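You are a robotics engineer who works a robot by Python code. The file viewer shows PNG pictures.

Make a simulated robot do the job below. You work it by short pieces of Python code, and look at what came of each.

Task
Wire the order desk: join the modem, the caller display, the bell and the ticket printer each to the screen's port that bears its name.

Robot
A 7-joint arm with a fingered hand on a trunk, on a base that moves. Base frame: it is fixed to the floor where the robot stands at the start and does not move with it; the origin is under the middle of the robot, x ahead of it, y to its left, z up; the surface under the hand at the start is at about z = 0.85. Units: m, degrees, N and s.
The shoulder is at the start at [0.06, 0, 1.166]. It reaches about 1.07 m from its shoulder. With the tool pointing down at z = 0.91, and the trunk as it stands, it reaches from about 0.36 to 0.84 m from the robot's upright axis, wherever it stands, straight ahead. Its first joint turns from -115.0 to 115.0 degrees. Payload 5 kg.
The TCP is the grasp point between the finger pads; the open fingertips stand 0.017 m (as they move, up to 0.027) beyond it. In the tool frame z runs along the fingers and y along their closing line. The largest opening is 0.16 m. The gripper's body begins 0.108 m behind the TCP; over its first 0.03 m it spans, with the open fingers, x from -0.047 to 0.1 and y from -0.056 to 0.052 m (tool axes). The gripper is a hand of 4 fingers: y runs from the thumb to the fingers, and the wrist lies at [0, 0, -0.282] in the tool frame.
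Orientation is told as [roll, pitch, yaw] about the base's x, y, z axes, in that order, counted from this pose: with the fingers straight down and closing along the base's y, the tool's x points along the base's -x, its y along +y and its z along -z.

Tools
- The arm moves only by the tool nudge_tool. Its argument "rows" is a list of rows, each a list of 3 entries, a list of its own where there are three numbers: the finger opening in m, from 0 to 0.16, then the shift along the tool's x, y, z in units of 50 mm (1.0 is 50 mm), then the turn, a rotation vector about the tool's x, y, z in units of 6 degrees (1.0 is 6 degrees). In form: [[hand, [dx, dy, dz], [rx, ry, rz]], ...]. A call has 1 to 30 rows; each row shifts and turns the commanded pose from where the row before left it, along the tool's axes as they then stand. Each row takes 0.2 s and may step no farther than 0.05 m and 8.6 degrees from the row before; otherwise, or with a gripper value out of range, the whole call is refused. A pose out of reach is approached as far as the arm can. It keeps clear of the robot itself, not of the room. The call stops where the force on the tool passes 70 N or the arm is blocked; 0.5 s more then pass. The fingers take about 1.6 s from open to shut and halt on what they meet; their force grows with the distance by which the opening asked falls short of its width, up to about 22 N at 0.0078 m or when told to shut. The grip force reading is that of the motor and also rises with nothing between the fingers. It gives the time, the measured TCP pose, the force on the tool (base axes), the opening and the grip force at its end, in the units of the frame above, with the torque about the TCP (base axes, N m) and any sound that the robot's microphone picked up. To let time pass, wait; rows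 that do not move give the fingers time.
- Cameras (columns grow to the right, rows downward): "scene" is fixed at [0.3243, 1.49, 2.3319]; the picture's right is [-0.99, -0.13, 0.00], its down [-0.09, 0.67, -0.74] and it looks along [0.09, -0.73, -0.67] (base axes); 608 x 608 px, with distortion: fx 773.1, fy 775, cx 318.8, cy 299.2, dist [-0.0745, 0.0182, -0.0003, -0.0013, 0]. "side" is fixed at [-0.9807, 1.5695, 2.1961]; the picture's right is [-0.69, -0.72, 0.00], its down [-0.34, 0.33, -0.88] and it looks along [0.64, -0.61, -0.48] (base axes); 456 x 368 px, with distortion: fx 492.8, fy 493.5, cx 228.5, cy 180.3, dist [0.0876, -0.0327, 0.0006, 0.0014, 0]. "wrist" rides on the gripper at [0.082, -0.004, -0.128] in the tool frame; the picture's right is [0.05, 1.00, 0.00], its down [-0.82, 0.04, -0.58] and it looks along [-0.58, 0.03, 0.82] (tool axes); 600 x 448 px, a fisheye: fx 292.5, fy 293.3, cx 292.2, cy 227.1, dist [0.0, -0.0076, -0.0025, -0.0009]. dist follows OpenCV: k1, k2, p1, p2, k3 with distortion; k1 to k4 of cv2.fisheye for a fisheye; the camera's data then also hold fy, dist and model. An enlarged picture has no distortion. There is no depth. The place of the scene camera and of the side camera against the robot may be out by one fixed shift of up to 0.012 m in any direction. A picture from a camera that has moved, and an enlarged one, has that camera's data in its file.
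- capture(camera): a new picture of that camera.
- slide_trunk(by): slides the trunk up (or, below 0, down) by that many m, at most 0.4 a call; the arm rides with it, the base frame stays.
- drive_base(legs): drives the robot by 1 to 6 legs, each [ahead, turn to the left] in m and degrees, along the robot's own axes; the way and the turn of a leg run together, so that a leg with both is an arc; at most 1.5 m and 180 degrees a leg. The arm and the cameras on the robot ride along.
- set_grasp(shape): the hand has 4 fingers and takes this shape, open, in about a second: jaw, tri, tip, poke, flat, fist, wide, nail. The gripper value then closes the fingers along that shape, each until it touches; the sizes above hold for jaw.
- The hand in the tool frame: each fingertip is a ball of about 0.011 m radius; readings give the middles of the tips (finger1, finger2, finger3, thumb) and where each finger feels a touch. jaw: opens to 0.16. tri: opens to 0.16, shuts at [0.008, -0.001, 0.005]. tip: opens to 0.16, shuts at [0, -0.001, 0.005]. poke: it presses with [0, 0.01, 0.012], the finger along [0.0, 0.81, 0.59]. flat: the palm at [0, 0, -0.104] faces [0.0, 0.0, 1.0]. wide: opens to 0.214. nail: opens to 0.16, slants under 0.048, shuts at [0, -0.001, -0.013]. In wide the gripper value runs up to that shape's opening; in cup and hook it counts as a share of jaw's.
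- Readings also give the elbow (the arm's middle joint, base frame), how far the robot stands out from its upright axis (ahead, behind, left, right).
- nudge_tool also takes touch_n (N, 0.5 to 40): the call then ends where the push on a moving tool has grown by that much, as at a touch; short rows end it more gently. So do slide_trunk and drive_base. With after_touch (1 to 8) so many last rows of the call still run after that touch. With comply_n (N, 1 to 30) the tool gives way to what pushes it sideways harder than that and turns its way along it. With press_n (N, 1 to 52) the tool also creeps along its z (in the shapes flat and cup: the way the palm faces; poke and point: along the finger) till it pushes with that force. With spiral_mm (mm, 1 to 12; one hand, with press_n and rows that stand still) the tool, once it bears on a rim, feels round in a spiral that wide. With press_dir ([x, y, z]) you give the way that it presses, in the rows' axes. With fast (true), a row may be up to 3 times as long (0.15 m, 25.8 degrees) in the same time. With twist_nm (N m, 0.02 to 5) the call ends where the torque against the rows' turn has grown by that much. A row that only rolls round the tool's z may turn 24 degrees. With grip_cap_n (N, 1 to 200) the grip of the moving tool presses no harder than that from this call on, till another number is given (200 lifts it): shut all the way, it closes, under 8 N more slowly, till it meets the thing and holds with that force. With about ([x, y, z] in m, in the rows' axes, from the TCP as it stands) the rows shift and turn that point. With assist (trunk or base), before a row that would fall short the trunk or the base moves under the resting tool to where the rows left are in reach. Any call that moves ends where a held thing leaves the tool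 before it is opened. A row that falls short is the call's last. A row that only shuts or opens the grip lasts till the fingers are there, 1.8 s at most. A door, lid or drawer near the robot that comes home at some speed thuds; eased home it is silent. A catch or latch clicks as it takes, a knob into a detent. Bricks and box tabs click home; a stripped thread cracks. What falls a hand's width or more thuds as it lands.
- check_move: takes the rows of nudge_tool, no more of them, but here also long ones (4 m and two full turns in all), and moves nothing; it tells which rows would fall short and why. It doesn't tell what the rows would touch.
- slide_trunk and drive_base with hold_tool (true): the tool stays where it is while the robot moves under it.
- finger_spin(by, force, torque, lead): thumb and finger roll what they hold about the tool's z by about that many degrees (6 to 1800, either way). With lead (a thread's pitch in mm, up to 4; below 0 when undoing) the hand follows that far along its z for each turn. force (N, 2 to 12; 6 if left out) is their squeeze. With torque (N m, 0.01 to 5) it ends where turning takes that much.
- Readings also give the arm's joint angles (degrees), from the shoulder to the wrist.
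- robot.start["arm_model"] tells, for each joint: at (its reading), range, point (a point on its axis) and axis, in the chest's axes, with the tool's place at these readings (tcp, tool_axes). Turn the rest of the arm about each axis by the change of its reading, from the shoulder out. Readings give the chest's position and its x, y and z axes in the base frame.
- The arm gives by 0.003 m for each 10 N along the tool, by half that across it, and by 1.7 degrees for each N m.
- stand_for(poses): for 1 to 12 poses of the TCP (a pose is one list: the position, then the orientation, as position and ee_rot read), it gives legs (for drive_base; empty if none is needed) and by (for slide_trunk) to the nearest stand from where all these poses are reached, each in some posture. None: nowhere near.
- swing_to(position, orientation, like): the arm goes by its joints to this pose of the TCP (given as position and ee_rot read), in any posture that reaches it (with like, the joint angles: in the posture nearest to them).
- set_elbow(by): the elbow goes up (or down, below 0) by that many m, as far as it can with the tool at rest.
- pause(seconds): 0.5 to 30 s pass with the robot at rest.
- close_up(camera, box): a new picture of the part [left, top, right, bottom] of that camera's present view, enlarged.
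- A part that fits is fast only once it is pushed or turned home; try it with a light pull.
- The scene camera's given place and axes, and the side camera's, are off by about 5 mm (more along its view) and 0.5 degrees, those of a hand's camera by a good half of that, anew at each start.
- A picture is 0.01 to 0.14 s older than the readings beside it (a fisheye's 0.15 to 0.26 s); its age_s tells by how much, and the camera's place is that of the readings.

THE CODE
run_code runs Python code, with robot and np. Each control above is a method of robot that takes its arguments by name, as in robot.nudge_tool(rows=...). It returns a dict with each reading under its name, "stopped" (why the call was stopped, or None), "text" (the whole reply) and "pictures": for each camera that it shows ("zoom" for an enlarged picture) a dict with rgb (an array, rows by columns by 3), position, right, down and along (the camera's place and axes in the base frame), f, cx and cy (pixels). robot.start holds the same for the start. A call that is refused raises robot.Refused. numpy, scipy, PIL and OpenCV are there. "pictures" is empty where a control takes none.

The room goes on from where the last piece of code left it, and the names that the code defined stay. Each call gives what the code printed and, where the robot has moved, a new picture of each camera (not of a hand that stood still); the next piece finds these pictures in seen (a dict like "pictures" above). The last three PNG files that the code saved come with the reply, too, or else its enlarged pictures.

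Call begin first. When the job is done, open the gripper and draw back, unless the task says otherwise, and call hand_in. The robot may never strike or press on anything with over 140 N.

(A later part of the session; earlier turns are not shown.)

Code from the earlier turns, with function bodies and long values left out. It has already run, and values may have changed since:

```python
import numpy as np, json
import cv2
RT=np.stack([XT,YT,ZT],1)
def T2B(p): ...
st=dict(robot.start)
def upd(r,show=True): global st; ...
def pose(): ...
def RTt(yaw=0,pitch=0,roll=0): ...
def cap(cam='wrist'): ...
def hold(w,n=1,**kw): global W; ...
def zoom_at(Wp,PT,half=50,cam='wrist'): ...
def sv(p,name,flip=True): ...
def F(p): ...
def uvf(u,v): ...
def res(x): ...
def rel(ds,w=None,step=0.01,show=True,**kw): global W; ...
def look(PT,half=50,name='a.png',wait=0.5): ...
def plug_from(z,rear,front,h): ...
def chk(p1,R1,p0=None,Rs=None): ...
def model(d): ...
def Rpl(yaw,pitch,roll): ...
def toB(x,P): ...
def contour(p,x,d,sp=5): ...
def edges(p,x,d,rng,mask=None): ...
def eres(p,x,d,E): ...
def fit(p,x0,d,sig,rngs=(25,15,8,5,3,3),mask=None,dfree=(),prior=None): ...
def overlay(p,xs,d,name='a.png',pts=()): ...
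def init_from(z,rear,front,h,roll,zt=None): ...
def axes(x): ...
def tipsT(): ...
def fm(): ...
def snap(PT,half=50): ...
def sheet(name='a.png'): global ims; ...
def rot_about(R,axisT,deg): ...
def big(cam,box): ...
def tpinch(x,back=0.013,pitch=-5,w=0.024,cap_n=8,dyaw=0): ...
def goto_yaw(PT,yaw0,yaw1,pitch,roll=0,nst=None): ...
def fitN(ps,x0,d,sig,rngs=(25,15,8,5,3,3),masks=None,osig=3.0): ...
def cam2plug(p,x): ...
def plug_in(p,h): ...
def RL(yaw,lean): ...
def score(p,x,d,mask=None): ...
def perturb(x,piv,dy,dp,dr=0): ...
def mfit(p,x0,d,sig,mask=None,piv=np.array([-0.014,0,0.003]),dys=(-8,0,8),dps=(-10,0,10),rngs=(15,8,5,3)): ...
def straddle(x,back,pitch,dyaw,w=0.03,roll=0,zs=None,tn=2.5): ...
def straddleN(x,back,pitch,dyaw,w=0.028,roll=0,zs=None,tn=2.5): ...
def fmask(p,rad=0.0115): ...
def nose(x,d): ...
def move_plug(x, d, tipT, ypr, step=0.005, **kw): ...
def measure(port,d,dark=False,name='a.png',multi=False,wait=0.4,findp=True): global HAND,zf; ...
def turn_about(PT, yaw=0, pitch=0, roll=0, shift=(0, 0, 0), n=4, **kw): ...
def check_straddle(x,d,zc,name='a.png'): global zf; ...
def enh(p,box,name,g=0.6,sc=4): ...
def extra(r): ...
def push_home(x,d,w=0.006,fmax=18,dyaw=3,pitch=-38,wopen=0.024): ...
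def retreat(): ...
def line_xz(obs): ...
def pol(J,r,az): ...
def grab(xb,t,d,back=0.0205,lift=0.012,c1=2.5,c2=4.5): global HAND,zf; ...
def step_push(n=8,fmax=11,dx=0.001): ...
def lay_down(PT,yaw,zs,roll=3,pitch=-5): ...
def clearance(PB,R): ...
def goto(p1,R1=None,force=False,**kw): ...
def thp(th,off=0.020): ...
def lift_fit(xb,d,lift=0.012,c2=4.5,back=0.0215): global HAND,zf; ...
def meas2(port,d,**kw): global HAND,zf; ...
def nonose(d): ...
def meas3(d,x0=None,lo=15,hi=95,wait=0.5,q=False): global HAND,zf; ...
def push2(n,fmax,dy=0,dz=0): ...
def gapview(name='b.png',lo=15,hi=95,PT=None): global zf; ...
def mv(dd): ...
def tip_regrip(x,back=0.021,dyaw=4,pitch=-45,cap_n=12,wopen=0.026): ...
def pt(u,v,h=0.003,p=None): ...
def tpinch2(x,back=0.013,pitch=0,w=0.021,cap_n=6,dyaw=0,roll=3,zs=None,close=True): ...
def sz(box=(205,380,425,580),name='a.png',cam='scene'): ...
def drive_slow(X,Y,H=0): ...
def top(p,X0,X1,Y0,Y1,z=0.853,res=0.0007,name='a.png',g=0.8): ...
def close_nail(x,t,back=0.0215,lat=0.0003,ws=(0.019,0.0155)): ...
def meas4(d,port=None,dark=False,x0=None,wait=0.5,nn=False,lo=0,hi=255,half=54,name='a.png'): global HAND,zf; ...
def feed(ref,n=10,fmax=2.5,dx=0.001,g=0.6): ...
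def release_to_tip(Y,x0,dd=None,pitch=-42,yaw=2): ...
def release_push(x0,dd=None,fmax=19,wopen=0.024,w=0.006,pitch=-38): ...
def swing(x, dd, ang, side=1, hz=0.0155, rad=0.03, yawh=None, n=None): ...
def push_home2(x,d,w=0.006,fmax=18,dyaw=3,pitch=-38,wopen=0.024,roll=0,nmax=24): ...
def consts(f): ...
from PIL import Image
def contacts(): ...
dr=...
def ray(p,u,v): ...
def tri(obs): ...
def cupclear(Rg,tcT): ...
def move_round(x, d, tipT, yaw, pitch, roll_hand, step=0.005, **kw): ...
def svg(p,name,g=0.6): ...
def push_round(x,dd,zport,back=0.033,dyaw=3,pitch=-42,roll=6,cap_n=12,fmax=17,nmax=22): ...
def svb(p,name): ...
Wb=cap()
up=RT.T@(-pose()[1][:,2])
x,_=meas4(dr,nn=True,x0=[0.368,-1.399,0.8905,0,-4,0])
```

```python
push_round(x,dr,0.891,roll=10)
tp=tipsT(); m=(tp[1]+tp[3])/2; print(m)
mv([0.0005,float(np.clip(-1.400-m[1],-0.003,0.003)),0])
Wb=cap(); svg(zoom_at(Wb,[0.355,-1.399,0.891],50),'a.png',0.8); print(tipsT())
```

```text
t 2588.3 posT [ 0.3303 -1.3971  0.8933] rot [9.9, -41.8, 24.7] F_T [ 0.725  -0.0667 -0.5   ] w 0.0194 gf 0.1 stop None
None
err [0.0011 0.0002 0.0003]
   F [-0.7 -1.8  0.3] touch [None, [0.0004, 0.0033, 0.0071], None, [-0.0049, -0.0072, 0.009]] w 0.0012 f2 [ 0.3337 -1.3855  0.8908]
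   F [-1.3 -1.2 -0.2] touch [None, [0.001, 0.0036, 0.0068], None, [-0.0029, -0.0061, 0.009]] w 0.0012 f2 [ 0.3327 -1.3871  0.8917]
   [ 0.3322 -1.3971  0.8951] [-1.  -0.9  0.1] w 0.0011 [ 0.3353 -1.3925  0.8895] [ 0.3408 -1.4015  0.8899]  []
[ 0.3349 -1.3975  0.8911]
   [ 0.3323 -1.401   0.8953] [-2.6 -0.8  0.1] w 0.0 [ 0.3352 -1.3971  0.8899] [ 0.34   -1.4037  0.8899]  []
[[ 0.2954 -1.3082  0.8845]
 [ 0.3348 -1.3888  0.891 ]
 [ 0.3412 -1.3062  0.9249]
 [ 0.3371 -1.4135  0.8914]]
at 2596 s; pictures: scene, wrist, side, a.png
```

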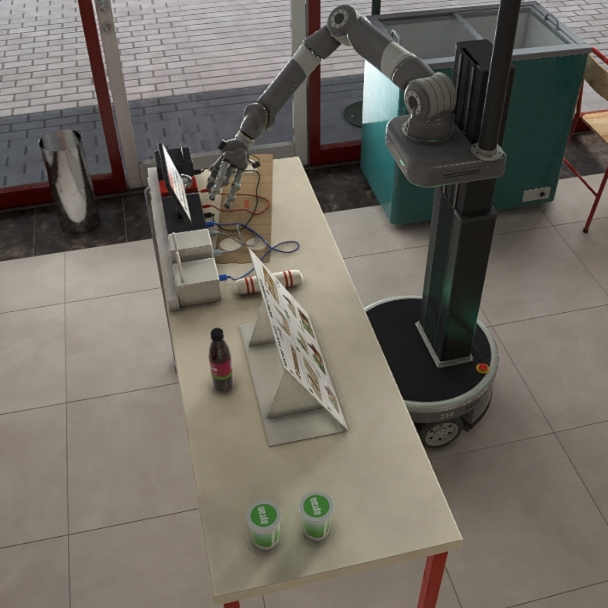

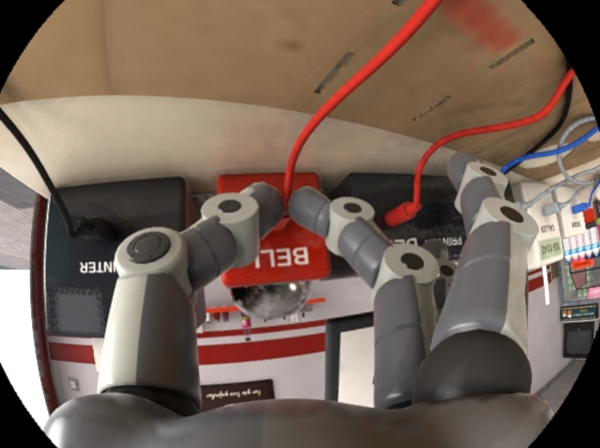

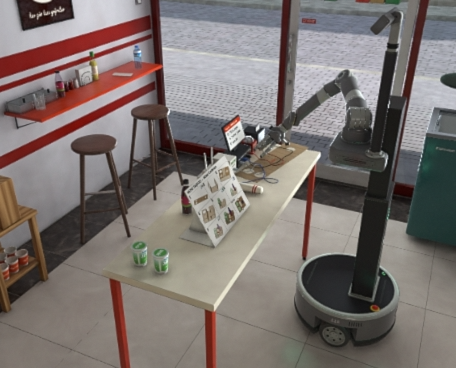

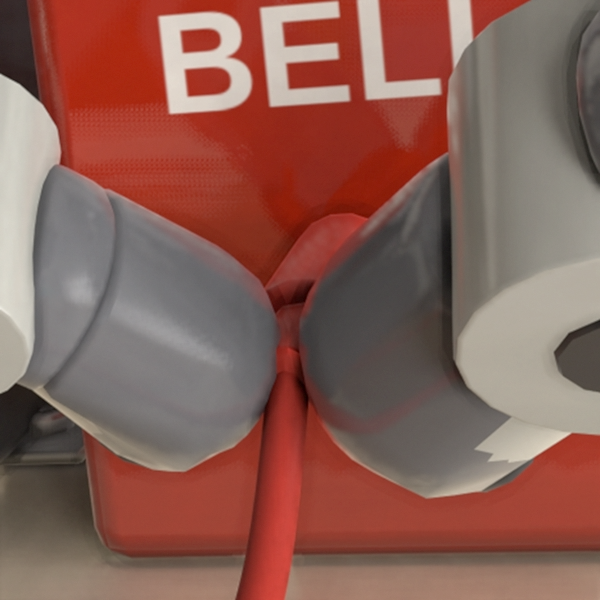

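```python
for i in range(24):
    f=mv([0.001,0,0])
    if f[0]<-16.5 or contacts()[2] is not None: break
Wb=cap(); svg(zoom_at(Wb,[0.36,-1.399,0.891],50),'a.png',0.8); print(tipsT())
```

```text
[ 0.3317 -1.3991  0.8949] [-4.8 -0.2 -0.5] w 0.0 [ 0.3358 -1.395   0.8895] [ 0.3398 -1.4019  0.8891]  []
   [ 0.3338 -1.3993  0.8958] [-2.9 -0.5 -0.7] w 0.0 [ 0.3374 -1.3946  0.8901] [ 0.3419 -1.4019  0.8903]  []
   [ 0.3344 -1.4002  0.8944] [-3.1 -0.4 -0.3] w 0.0 [ 0.3369 -1.3963  0.889 ] [ 0.3423 -1.4041  0.8892]  []
   [ 0.3349 -1.401   0.8953] [-3.4 -0.3  0.7] w 0.0 [ 0.3382 -1.3966  0.8895] [ 0.342  -1.4021  0.8905]  []
   [ 0.3353 -1.4008  0.8952] [-4.3 -0.3  0.4] w 0.0 [ 0.339  -1.3971  0.8897] [ 0.3432 -1.4037  0.8892]  []
   [ 0.3347 -1.3993  0.8959] [-5.4 -1.8 -0.1] w 0.0 [ 0.3378 -1.3945  0.8905] [ 0.3428 -1.4028  0.8913]  []
   [ 0.3359 -1.4004  0.896 ] [-7.  -0.3  0.5] w 0.0 [ 0.3394 -1.3955  0.8903] [ 0.3436 -1.4034  0.8906]  []
   [ 0.3362 -1.4006  0.8958] [-7.8 -1.2 -0.2] w 0.0 [ 0.3394 -1.396   0.8897] [ 0.3443 -1.4035  0.89  ]  []
   [ 0.3372 -1.4     0.8956] [-8.5 -0.3  0.4] w 0.0 [ 0.3411 -1.3957  0.891 ] [ 0.3448 -1.4028  0.89  ]  []
   [ 0.3375 -1.3999  0.8955] [-9.6 -0.5  0.9] w 0.0 [ 0.3413 -1.3958  0.8901] [ 0.3447 -1.4028  0.89  ]  []
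   [ 0.3387 -1.4006  0.8956] [-11.   -1.3  -0.6] w 0.0004 [ 0.3421 -1.3966  0.89  ] [ 0.3467 -1.4033  0.8901]  []
   [ 0.3391 -1.4008  0.8954] [-12.5  -0.9  -0.1] w 0.0004 [ 0.3416 -1.3965  0.8899] [ 0.3468 -1.4032  0.8902]  []
   [ 0.3397 -1.4009  0.8952] [-9.5 -0.1  0.6] w 0.0004 [ 0.3429 -1.3962  0.8897] [ 0.3466 -1.4049  0.8904]  ['heard: snap']
   [ 0.3398 -1.4011  0.8951] [-10.   -0.6   0.3] w 0.0004 [ 0.3427 -1.3964  0.8903] [ 0.3473 -1.4046  0.8899]  []
   [ 0.3412 -1.401   0.8948] [-8.8 -0.6  0.2] w 0.0004 [ 0.3445 -1.3962  0.8894] [ 0.3495 -1.4049  0.8893]  []
   [ 0.3413 -1.4008  0.8948] [-12.1  -1.1   1.1] w 0.0005 [ 0.3453 -1.3967  0.889 ] [ 0.3501 -1.4036  0.8885]  []
   [ 0.3416 -1.4012  0.8948] [-15.    0.7   1.5] w 0.0004 [ 0.3441 -1.3968  0.8898] [ 0.3509 -1.4045  0.8897]  []
   [ 0.3419 -1.4017  0.8957] [-16.8  -0.4   0.4] w 0.0005 [ 0.3454 -1.3973  0.8901] [ 0.3509 -1.4054  0.8898]  []
[[ 0.3063 -1.3103  0.8857]
 [ 0.3441 -1.3897  0.8926]
 [ 0.3517 -1.3078  0.9255]
 [ 0.3466 -1.4142  0.8917]]
at 2613 s; pictures: scene, wrist, side, a.png
```

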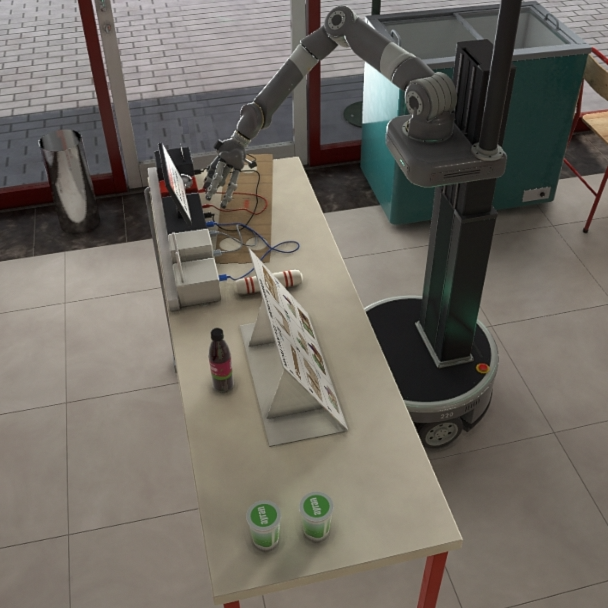

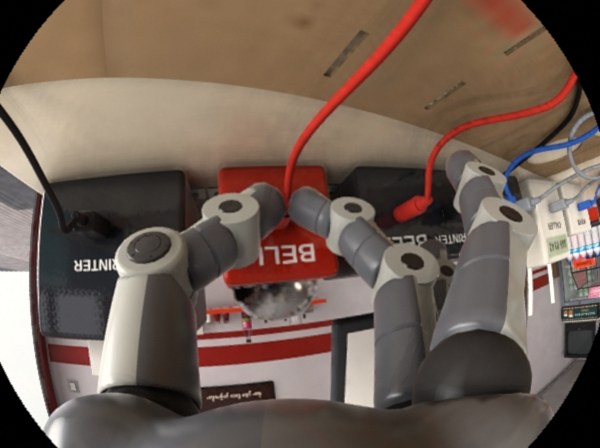

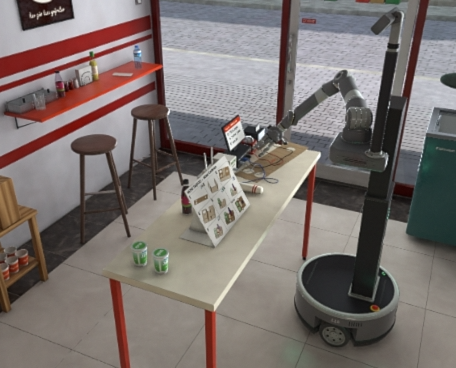

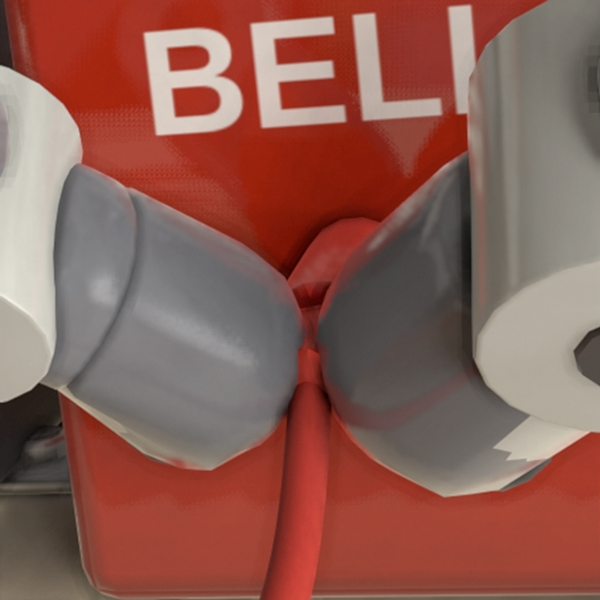

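```python
mv([-0.002,0,0]); mv([-0.002,0,0]); hold(0.018,2,grip_cap_n=200); rel([-0.003,0,0.035],step=0.005,show=False)
goto(T2B([0.32,-1.40,0.965]),RTt(2,-25,0),w=0.05,step=0.01,astep=4,show=False)
def insp(Y,dd,z=0.955):
    goto(T2B([0.322,Y,z]),RTt(1,-3,0),step=0.015,astep=4,show=False); upd(robot.pause(seconds=0.5),False)
    Wb=cap(); zz=zoom_at(Wb,[0.368,Y,0.891],45); im=np.asarray(zz['rgb']).astype(float)[::-1,::-1]
    return (255*(im/255)**0.6).astype(np.uint8),F(zz)
ims=[];ZZ={}
for k,Y in [('P',-1.515),('B',-1.399),('sB',-1.309),('sP',-1.258)]:
    im,ZZ[k]=insp(Y,None); im=np.ascontiguousarray(im); cv2.putText(im,k,(10,40),0,1.2,(0,255,0),2); ims.append(im)
Image.fromarray(np.vstack([np.hstack(ims[:2]),np.hstack(ims[2:])])).save('a.png')
```

```text
[ 0.3416 -1.4014  0.8958] [-12.4  -0.7  -0.1] w 0.0005 [ 0.3445 -1.3967  0.8901] [ 0.3503 -1.4044  0.891 ]  []
   [ 0.3419 -1.4022  0.8946] [-8.1 -0.5  1.3] w 0.0004 [ 0.3455 -1.3972  0.8898] [ 0.3494 -1.4055  0.8894]  []
at 2629 s; pictures: scene, wrist, side, a.png
```

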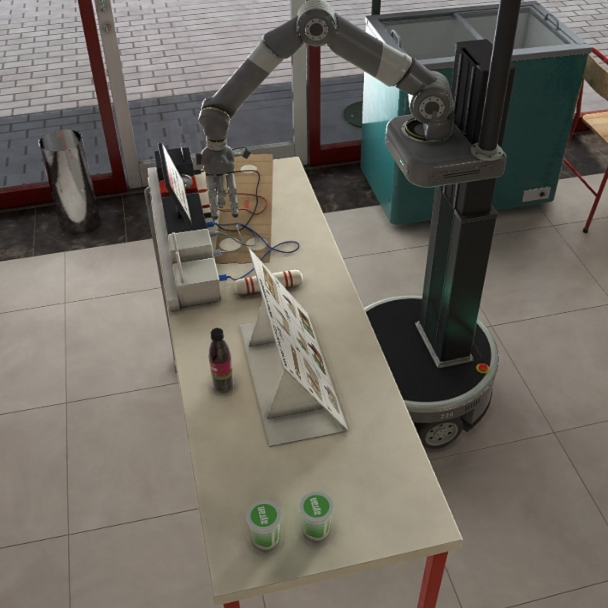

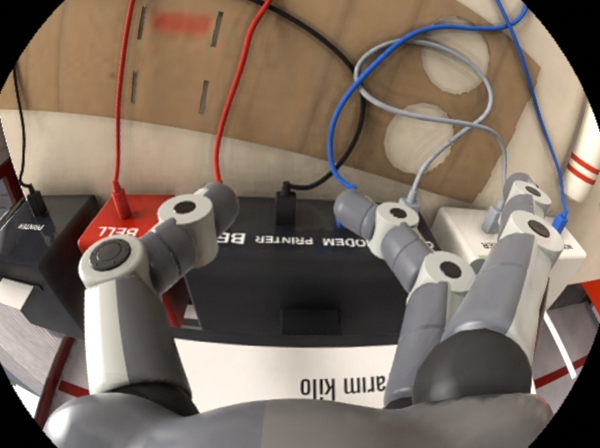

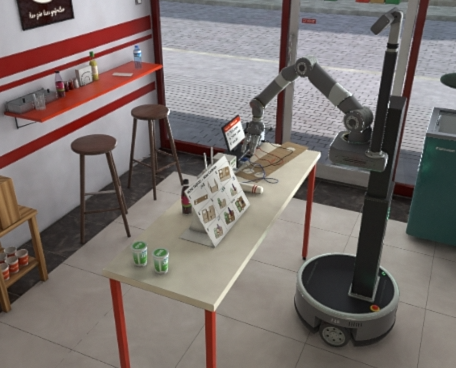

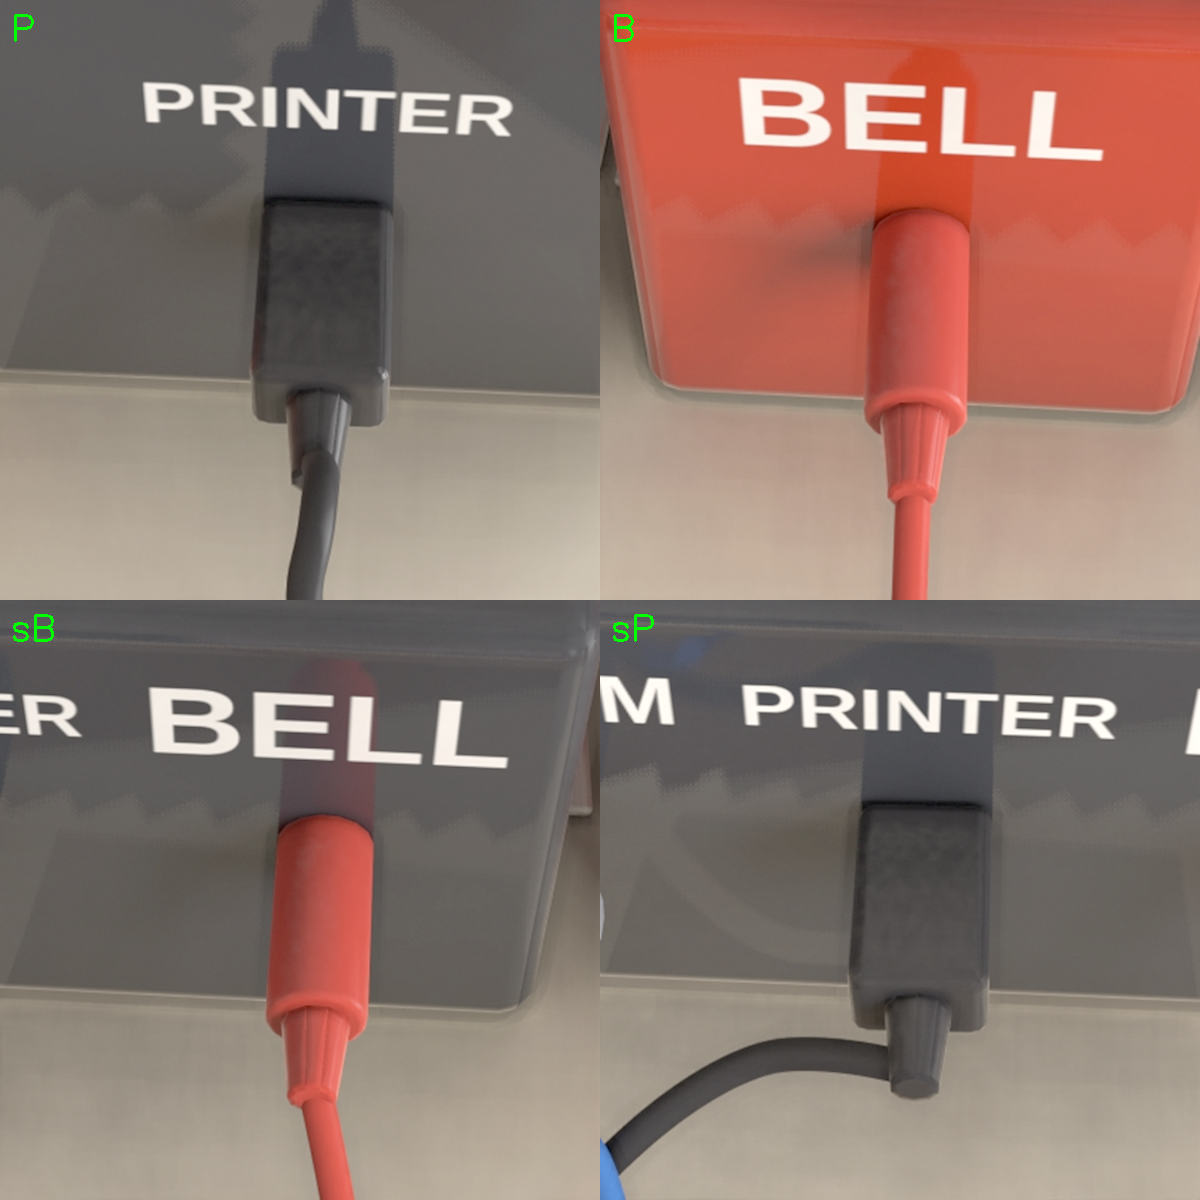

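```python
ims=[]
for k,Y in [('sM',-1.209),('sC',-1.159),('C',-1.062),('M',-0.947)]:
    im,ZZ[k]=insp(Y,None,z=0.957); im=np.ascontiguousarray(im); cv2.putText(im,k,(10,40),0,1.2,(0,255,0),2); ims.append(im)
Image.fromarray(np.vstack([np.hstack(ims[:2]),np.hstack(ims[2:])])).save('a.png')
```

```text
at 2637 s; pictures: scene, wrist, side, a.png
```

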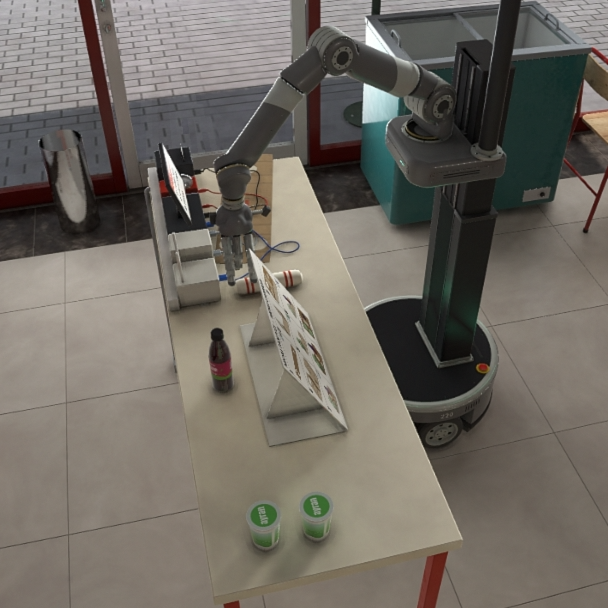

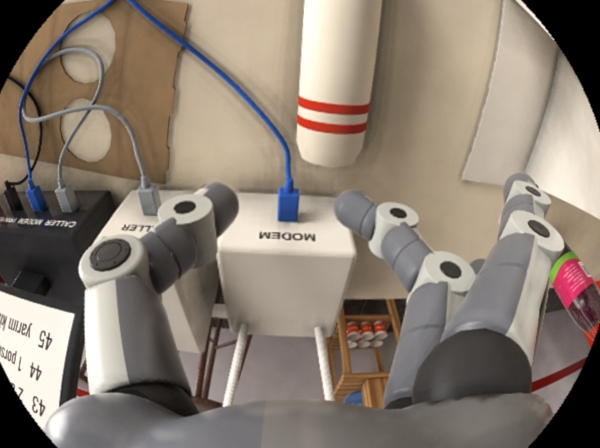

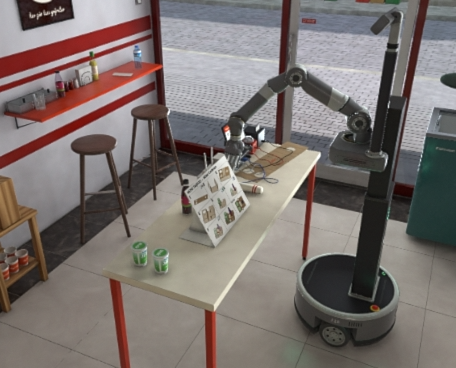

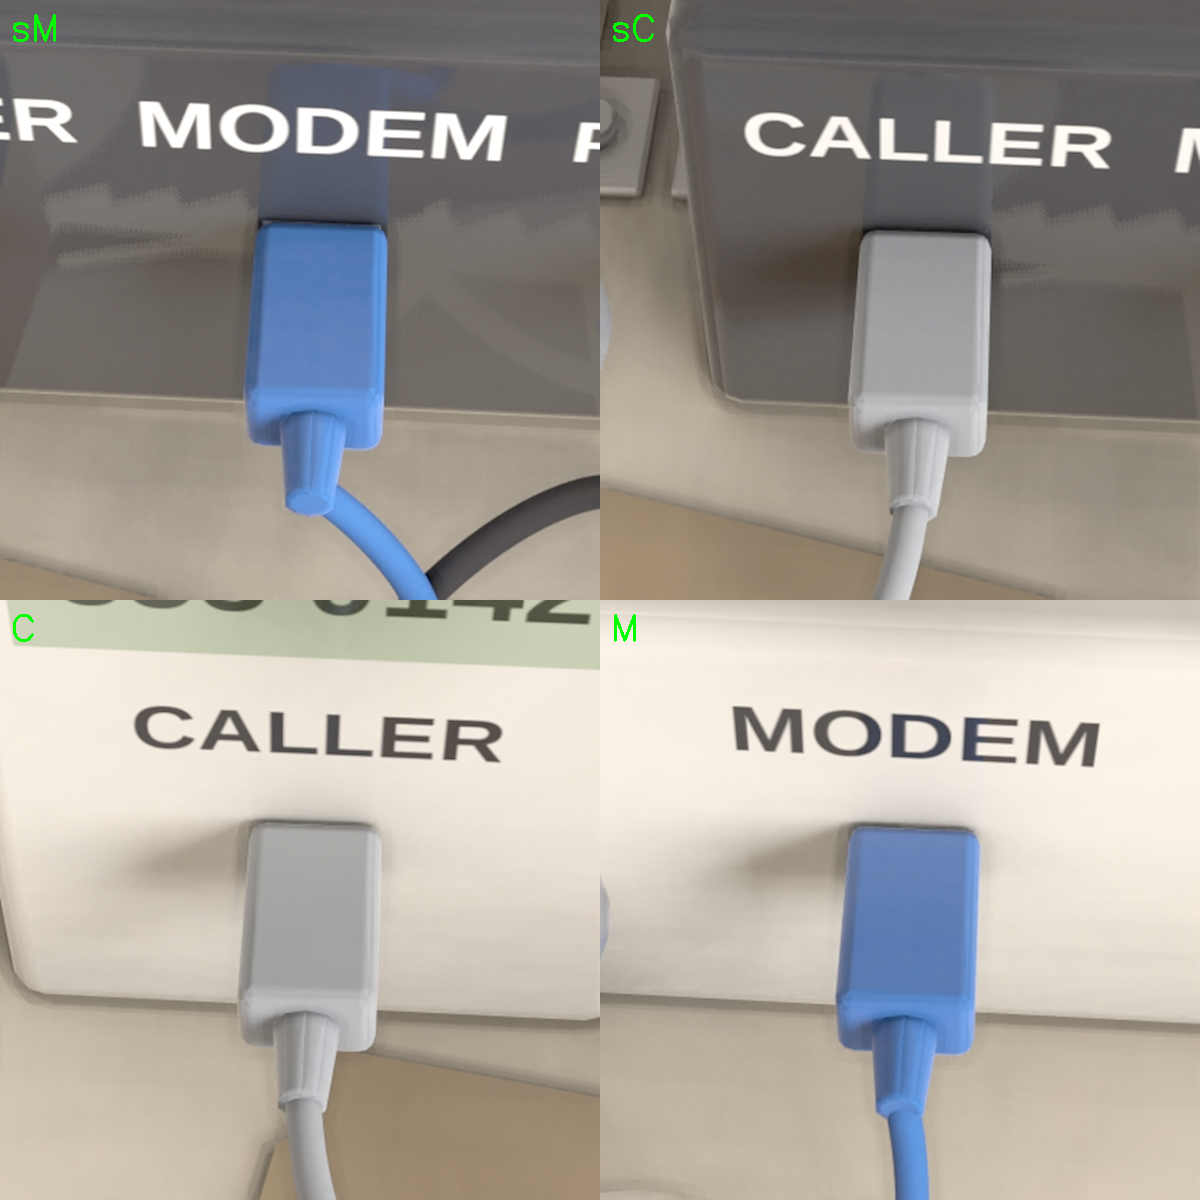

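```python
goto(T2B([0.27,-1.02,1.06]),RTt(0,0,0),step=0.02,show=False)
goto(T2B([0.10,-1.15,1.30]),RTt(0,0,0),step=0.03)
upd(robot.set_grasp(shape='jaw'),False); W=0.16; hold(0.16,3,grip_cap_n=200)
upd(robot.pause(seconds=3),False)
s0=np.asarray(robot.start['pictures']['scene']['rgb']); s1=np.asarray(cap('scene')['rgb'])
cr=lambda s:cv2.resize(s[130:600,130:480],None,fx=1.8,fy=1.8,interpolation=cv2.INTER_CUBIC)
Image.fromarray(np.hstack([cr(s0),cr(s1)])).save('a.png')
z=sz((150,130,330,310),'b.png')
cr2=lambda s:cv2.resize(s[140:310,190:330],None,fx=4,fy=4,interpolation=cv2.INTER_CUBIC)
Image.fromarray(np.hstack([cr2(s0),cr2(s1)])).save('c.png')
```

```text
t 2641.2 posT [ 0.1005 -1.1492  1.2976] rot [0.1, 0.0, 21.0] F_T [-0.0153 -0.3159  0.3   ] w 0.0499 gf 0.0 stop None
at 2646 s; pictures: scene, wrist, side, a.png, b.png, c.png
```

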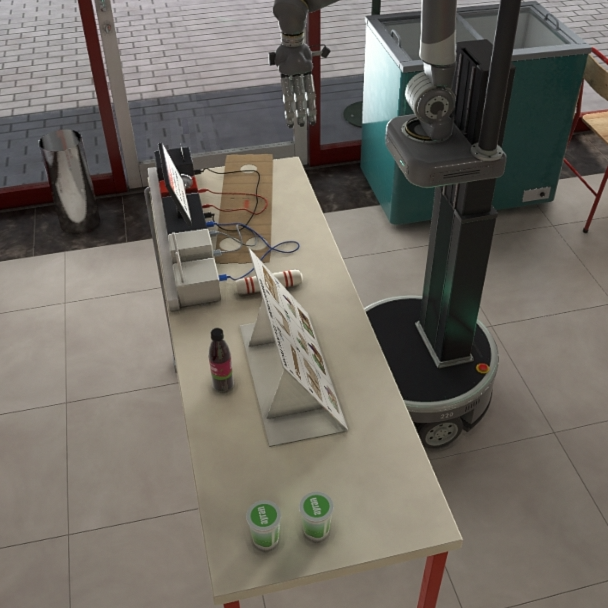

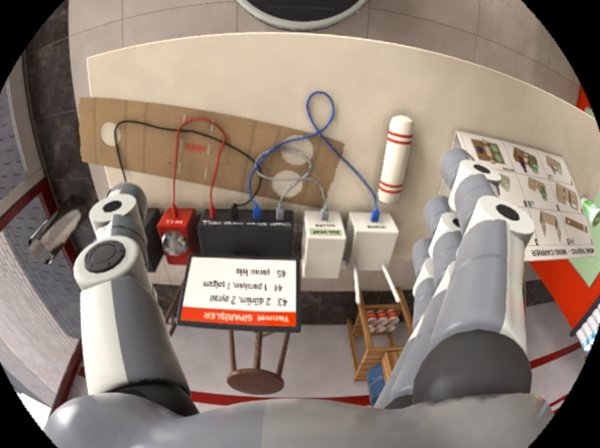

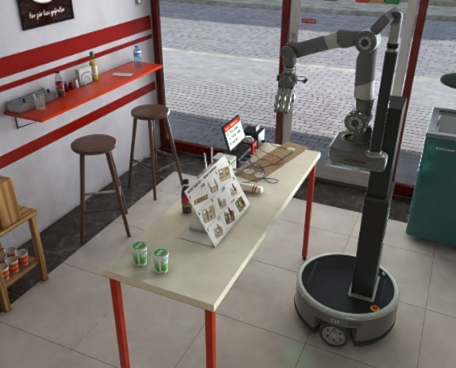

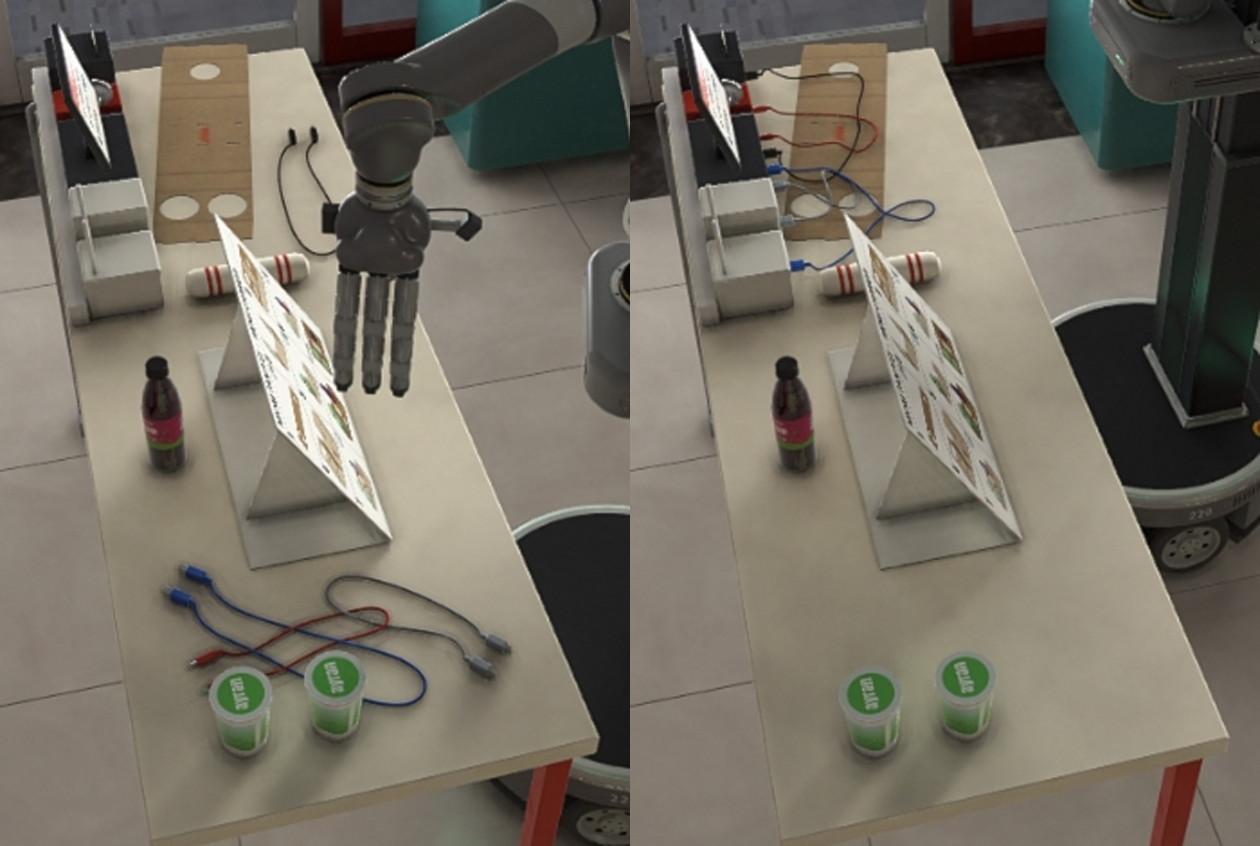

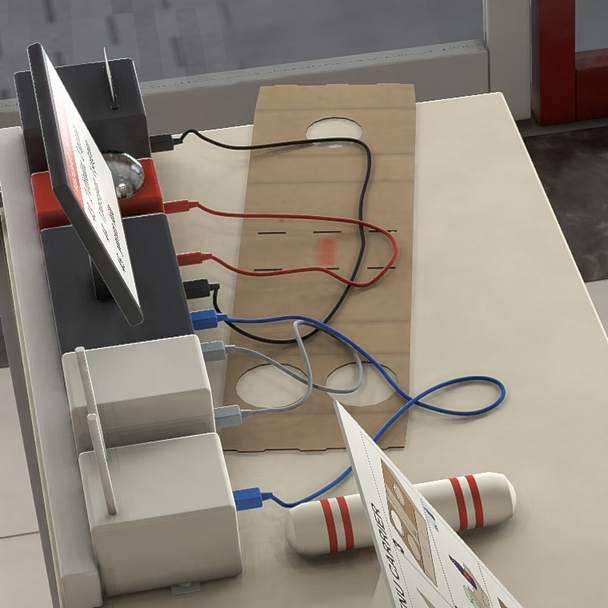

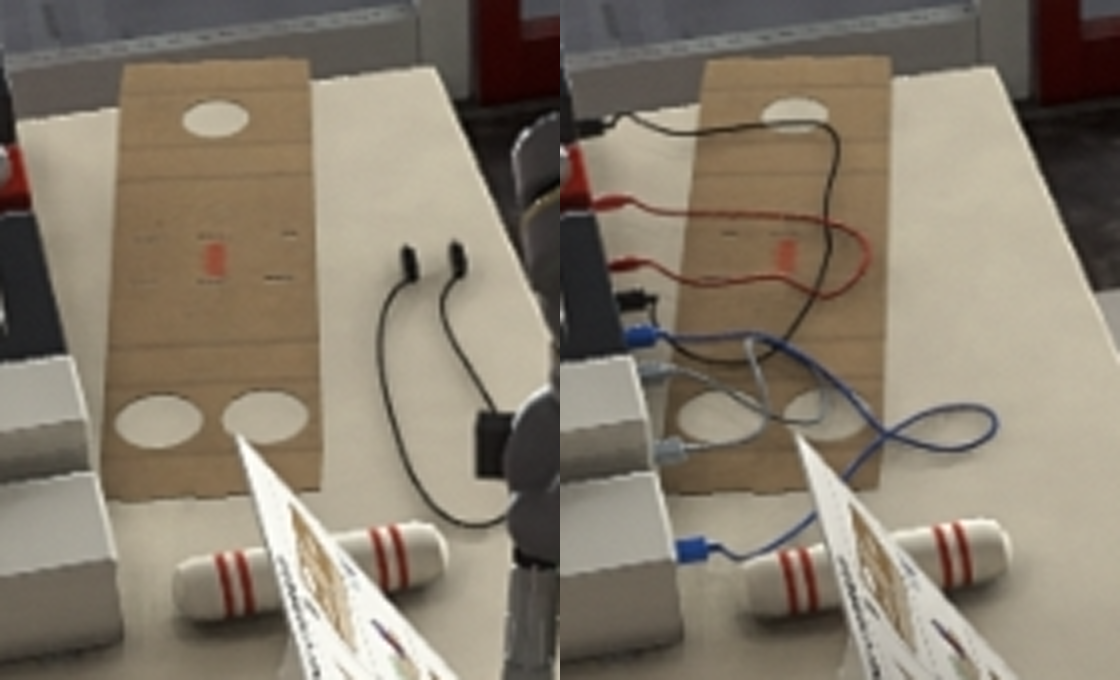

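Request:
hand_in()

```text
Handed in.
```

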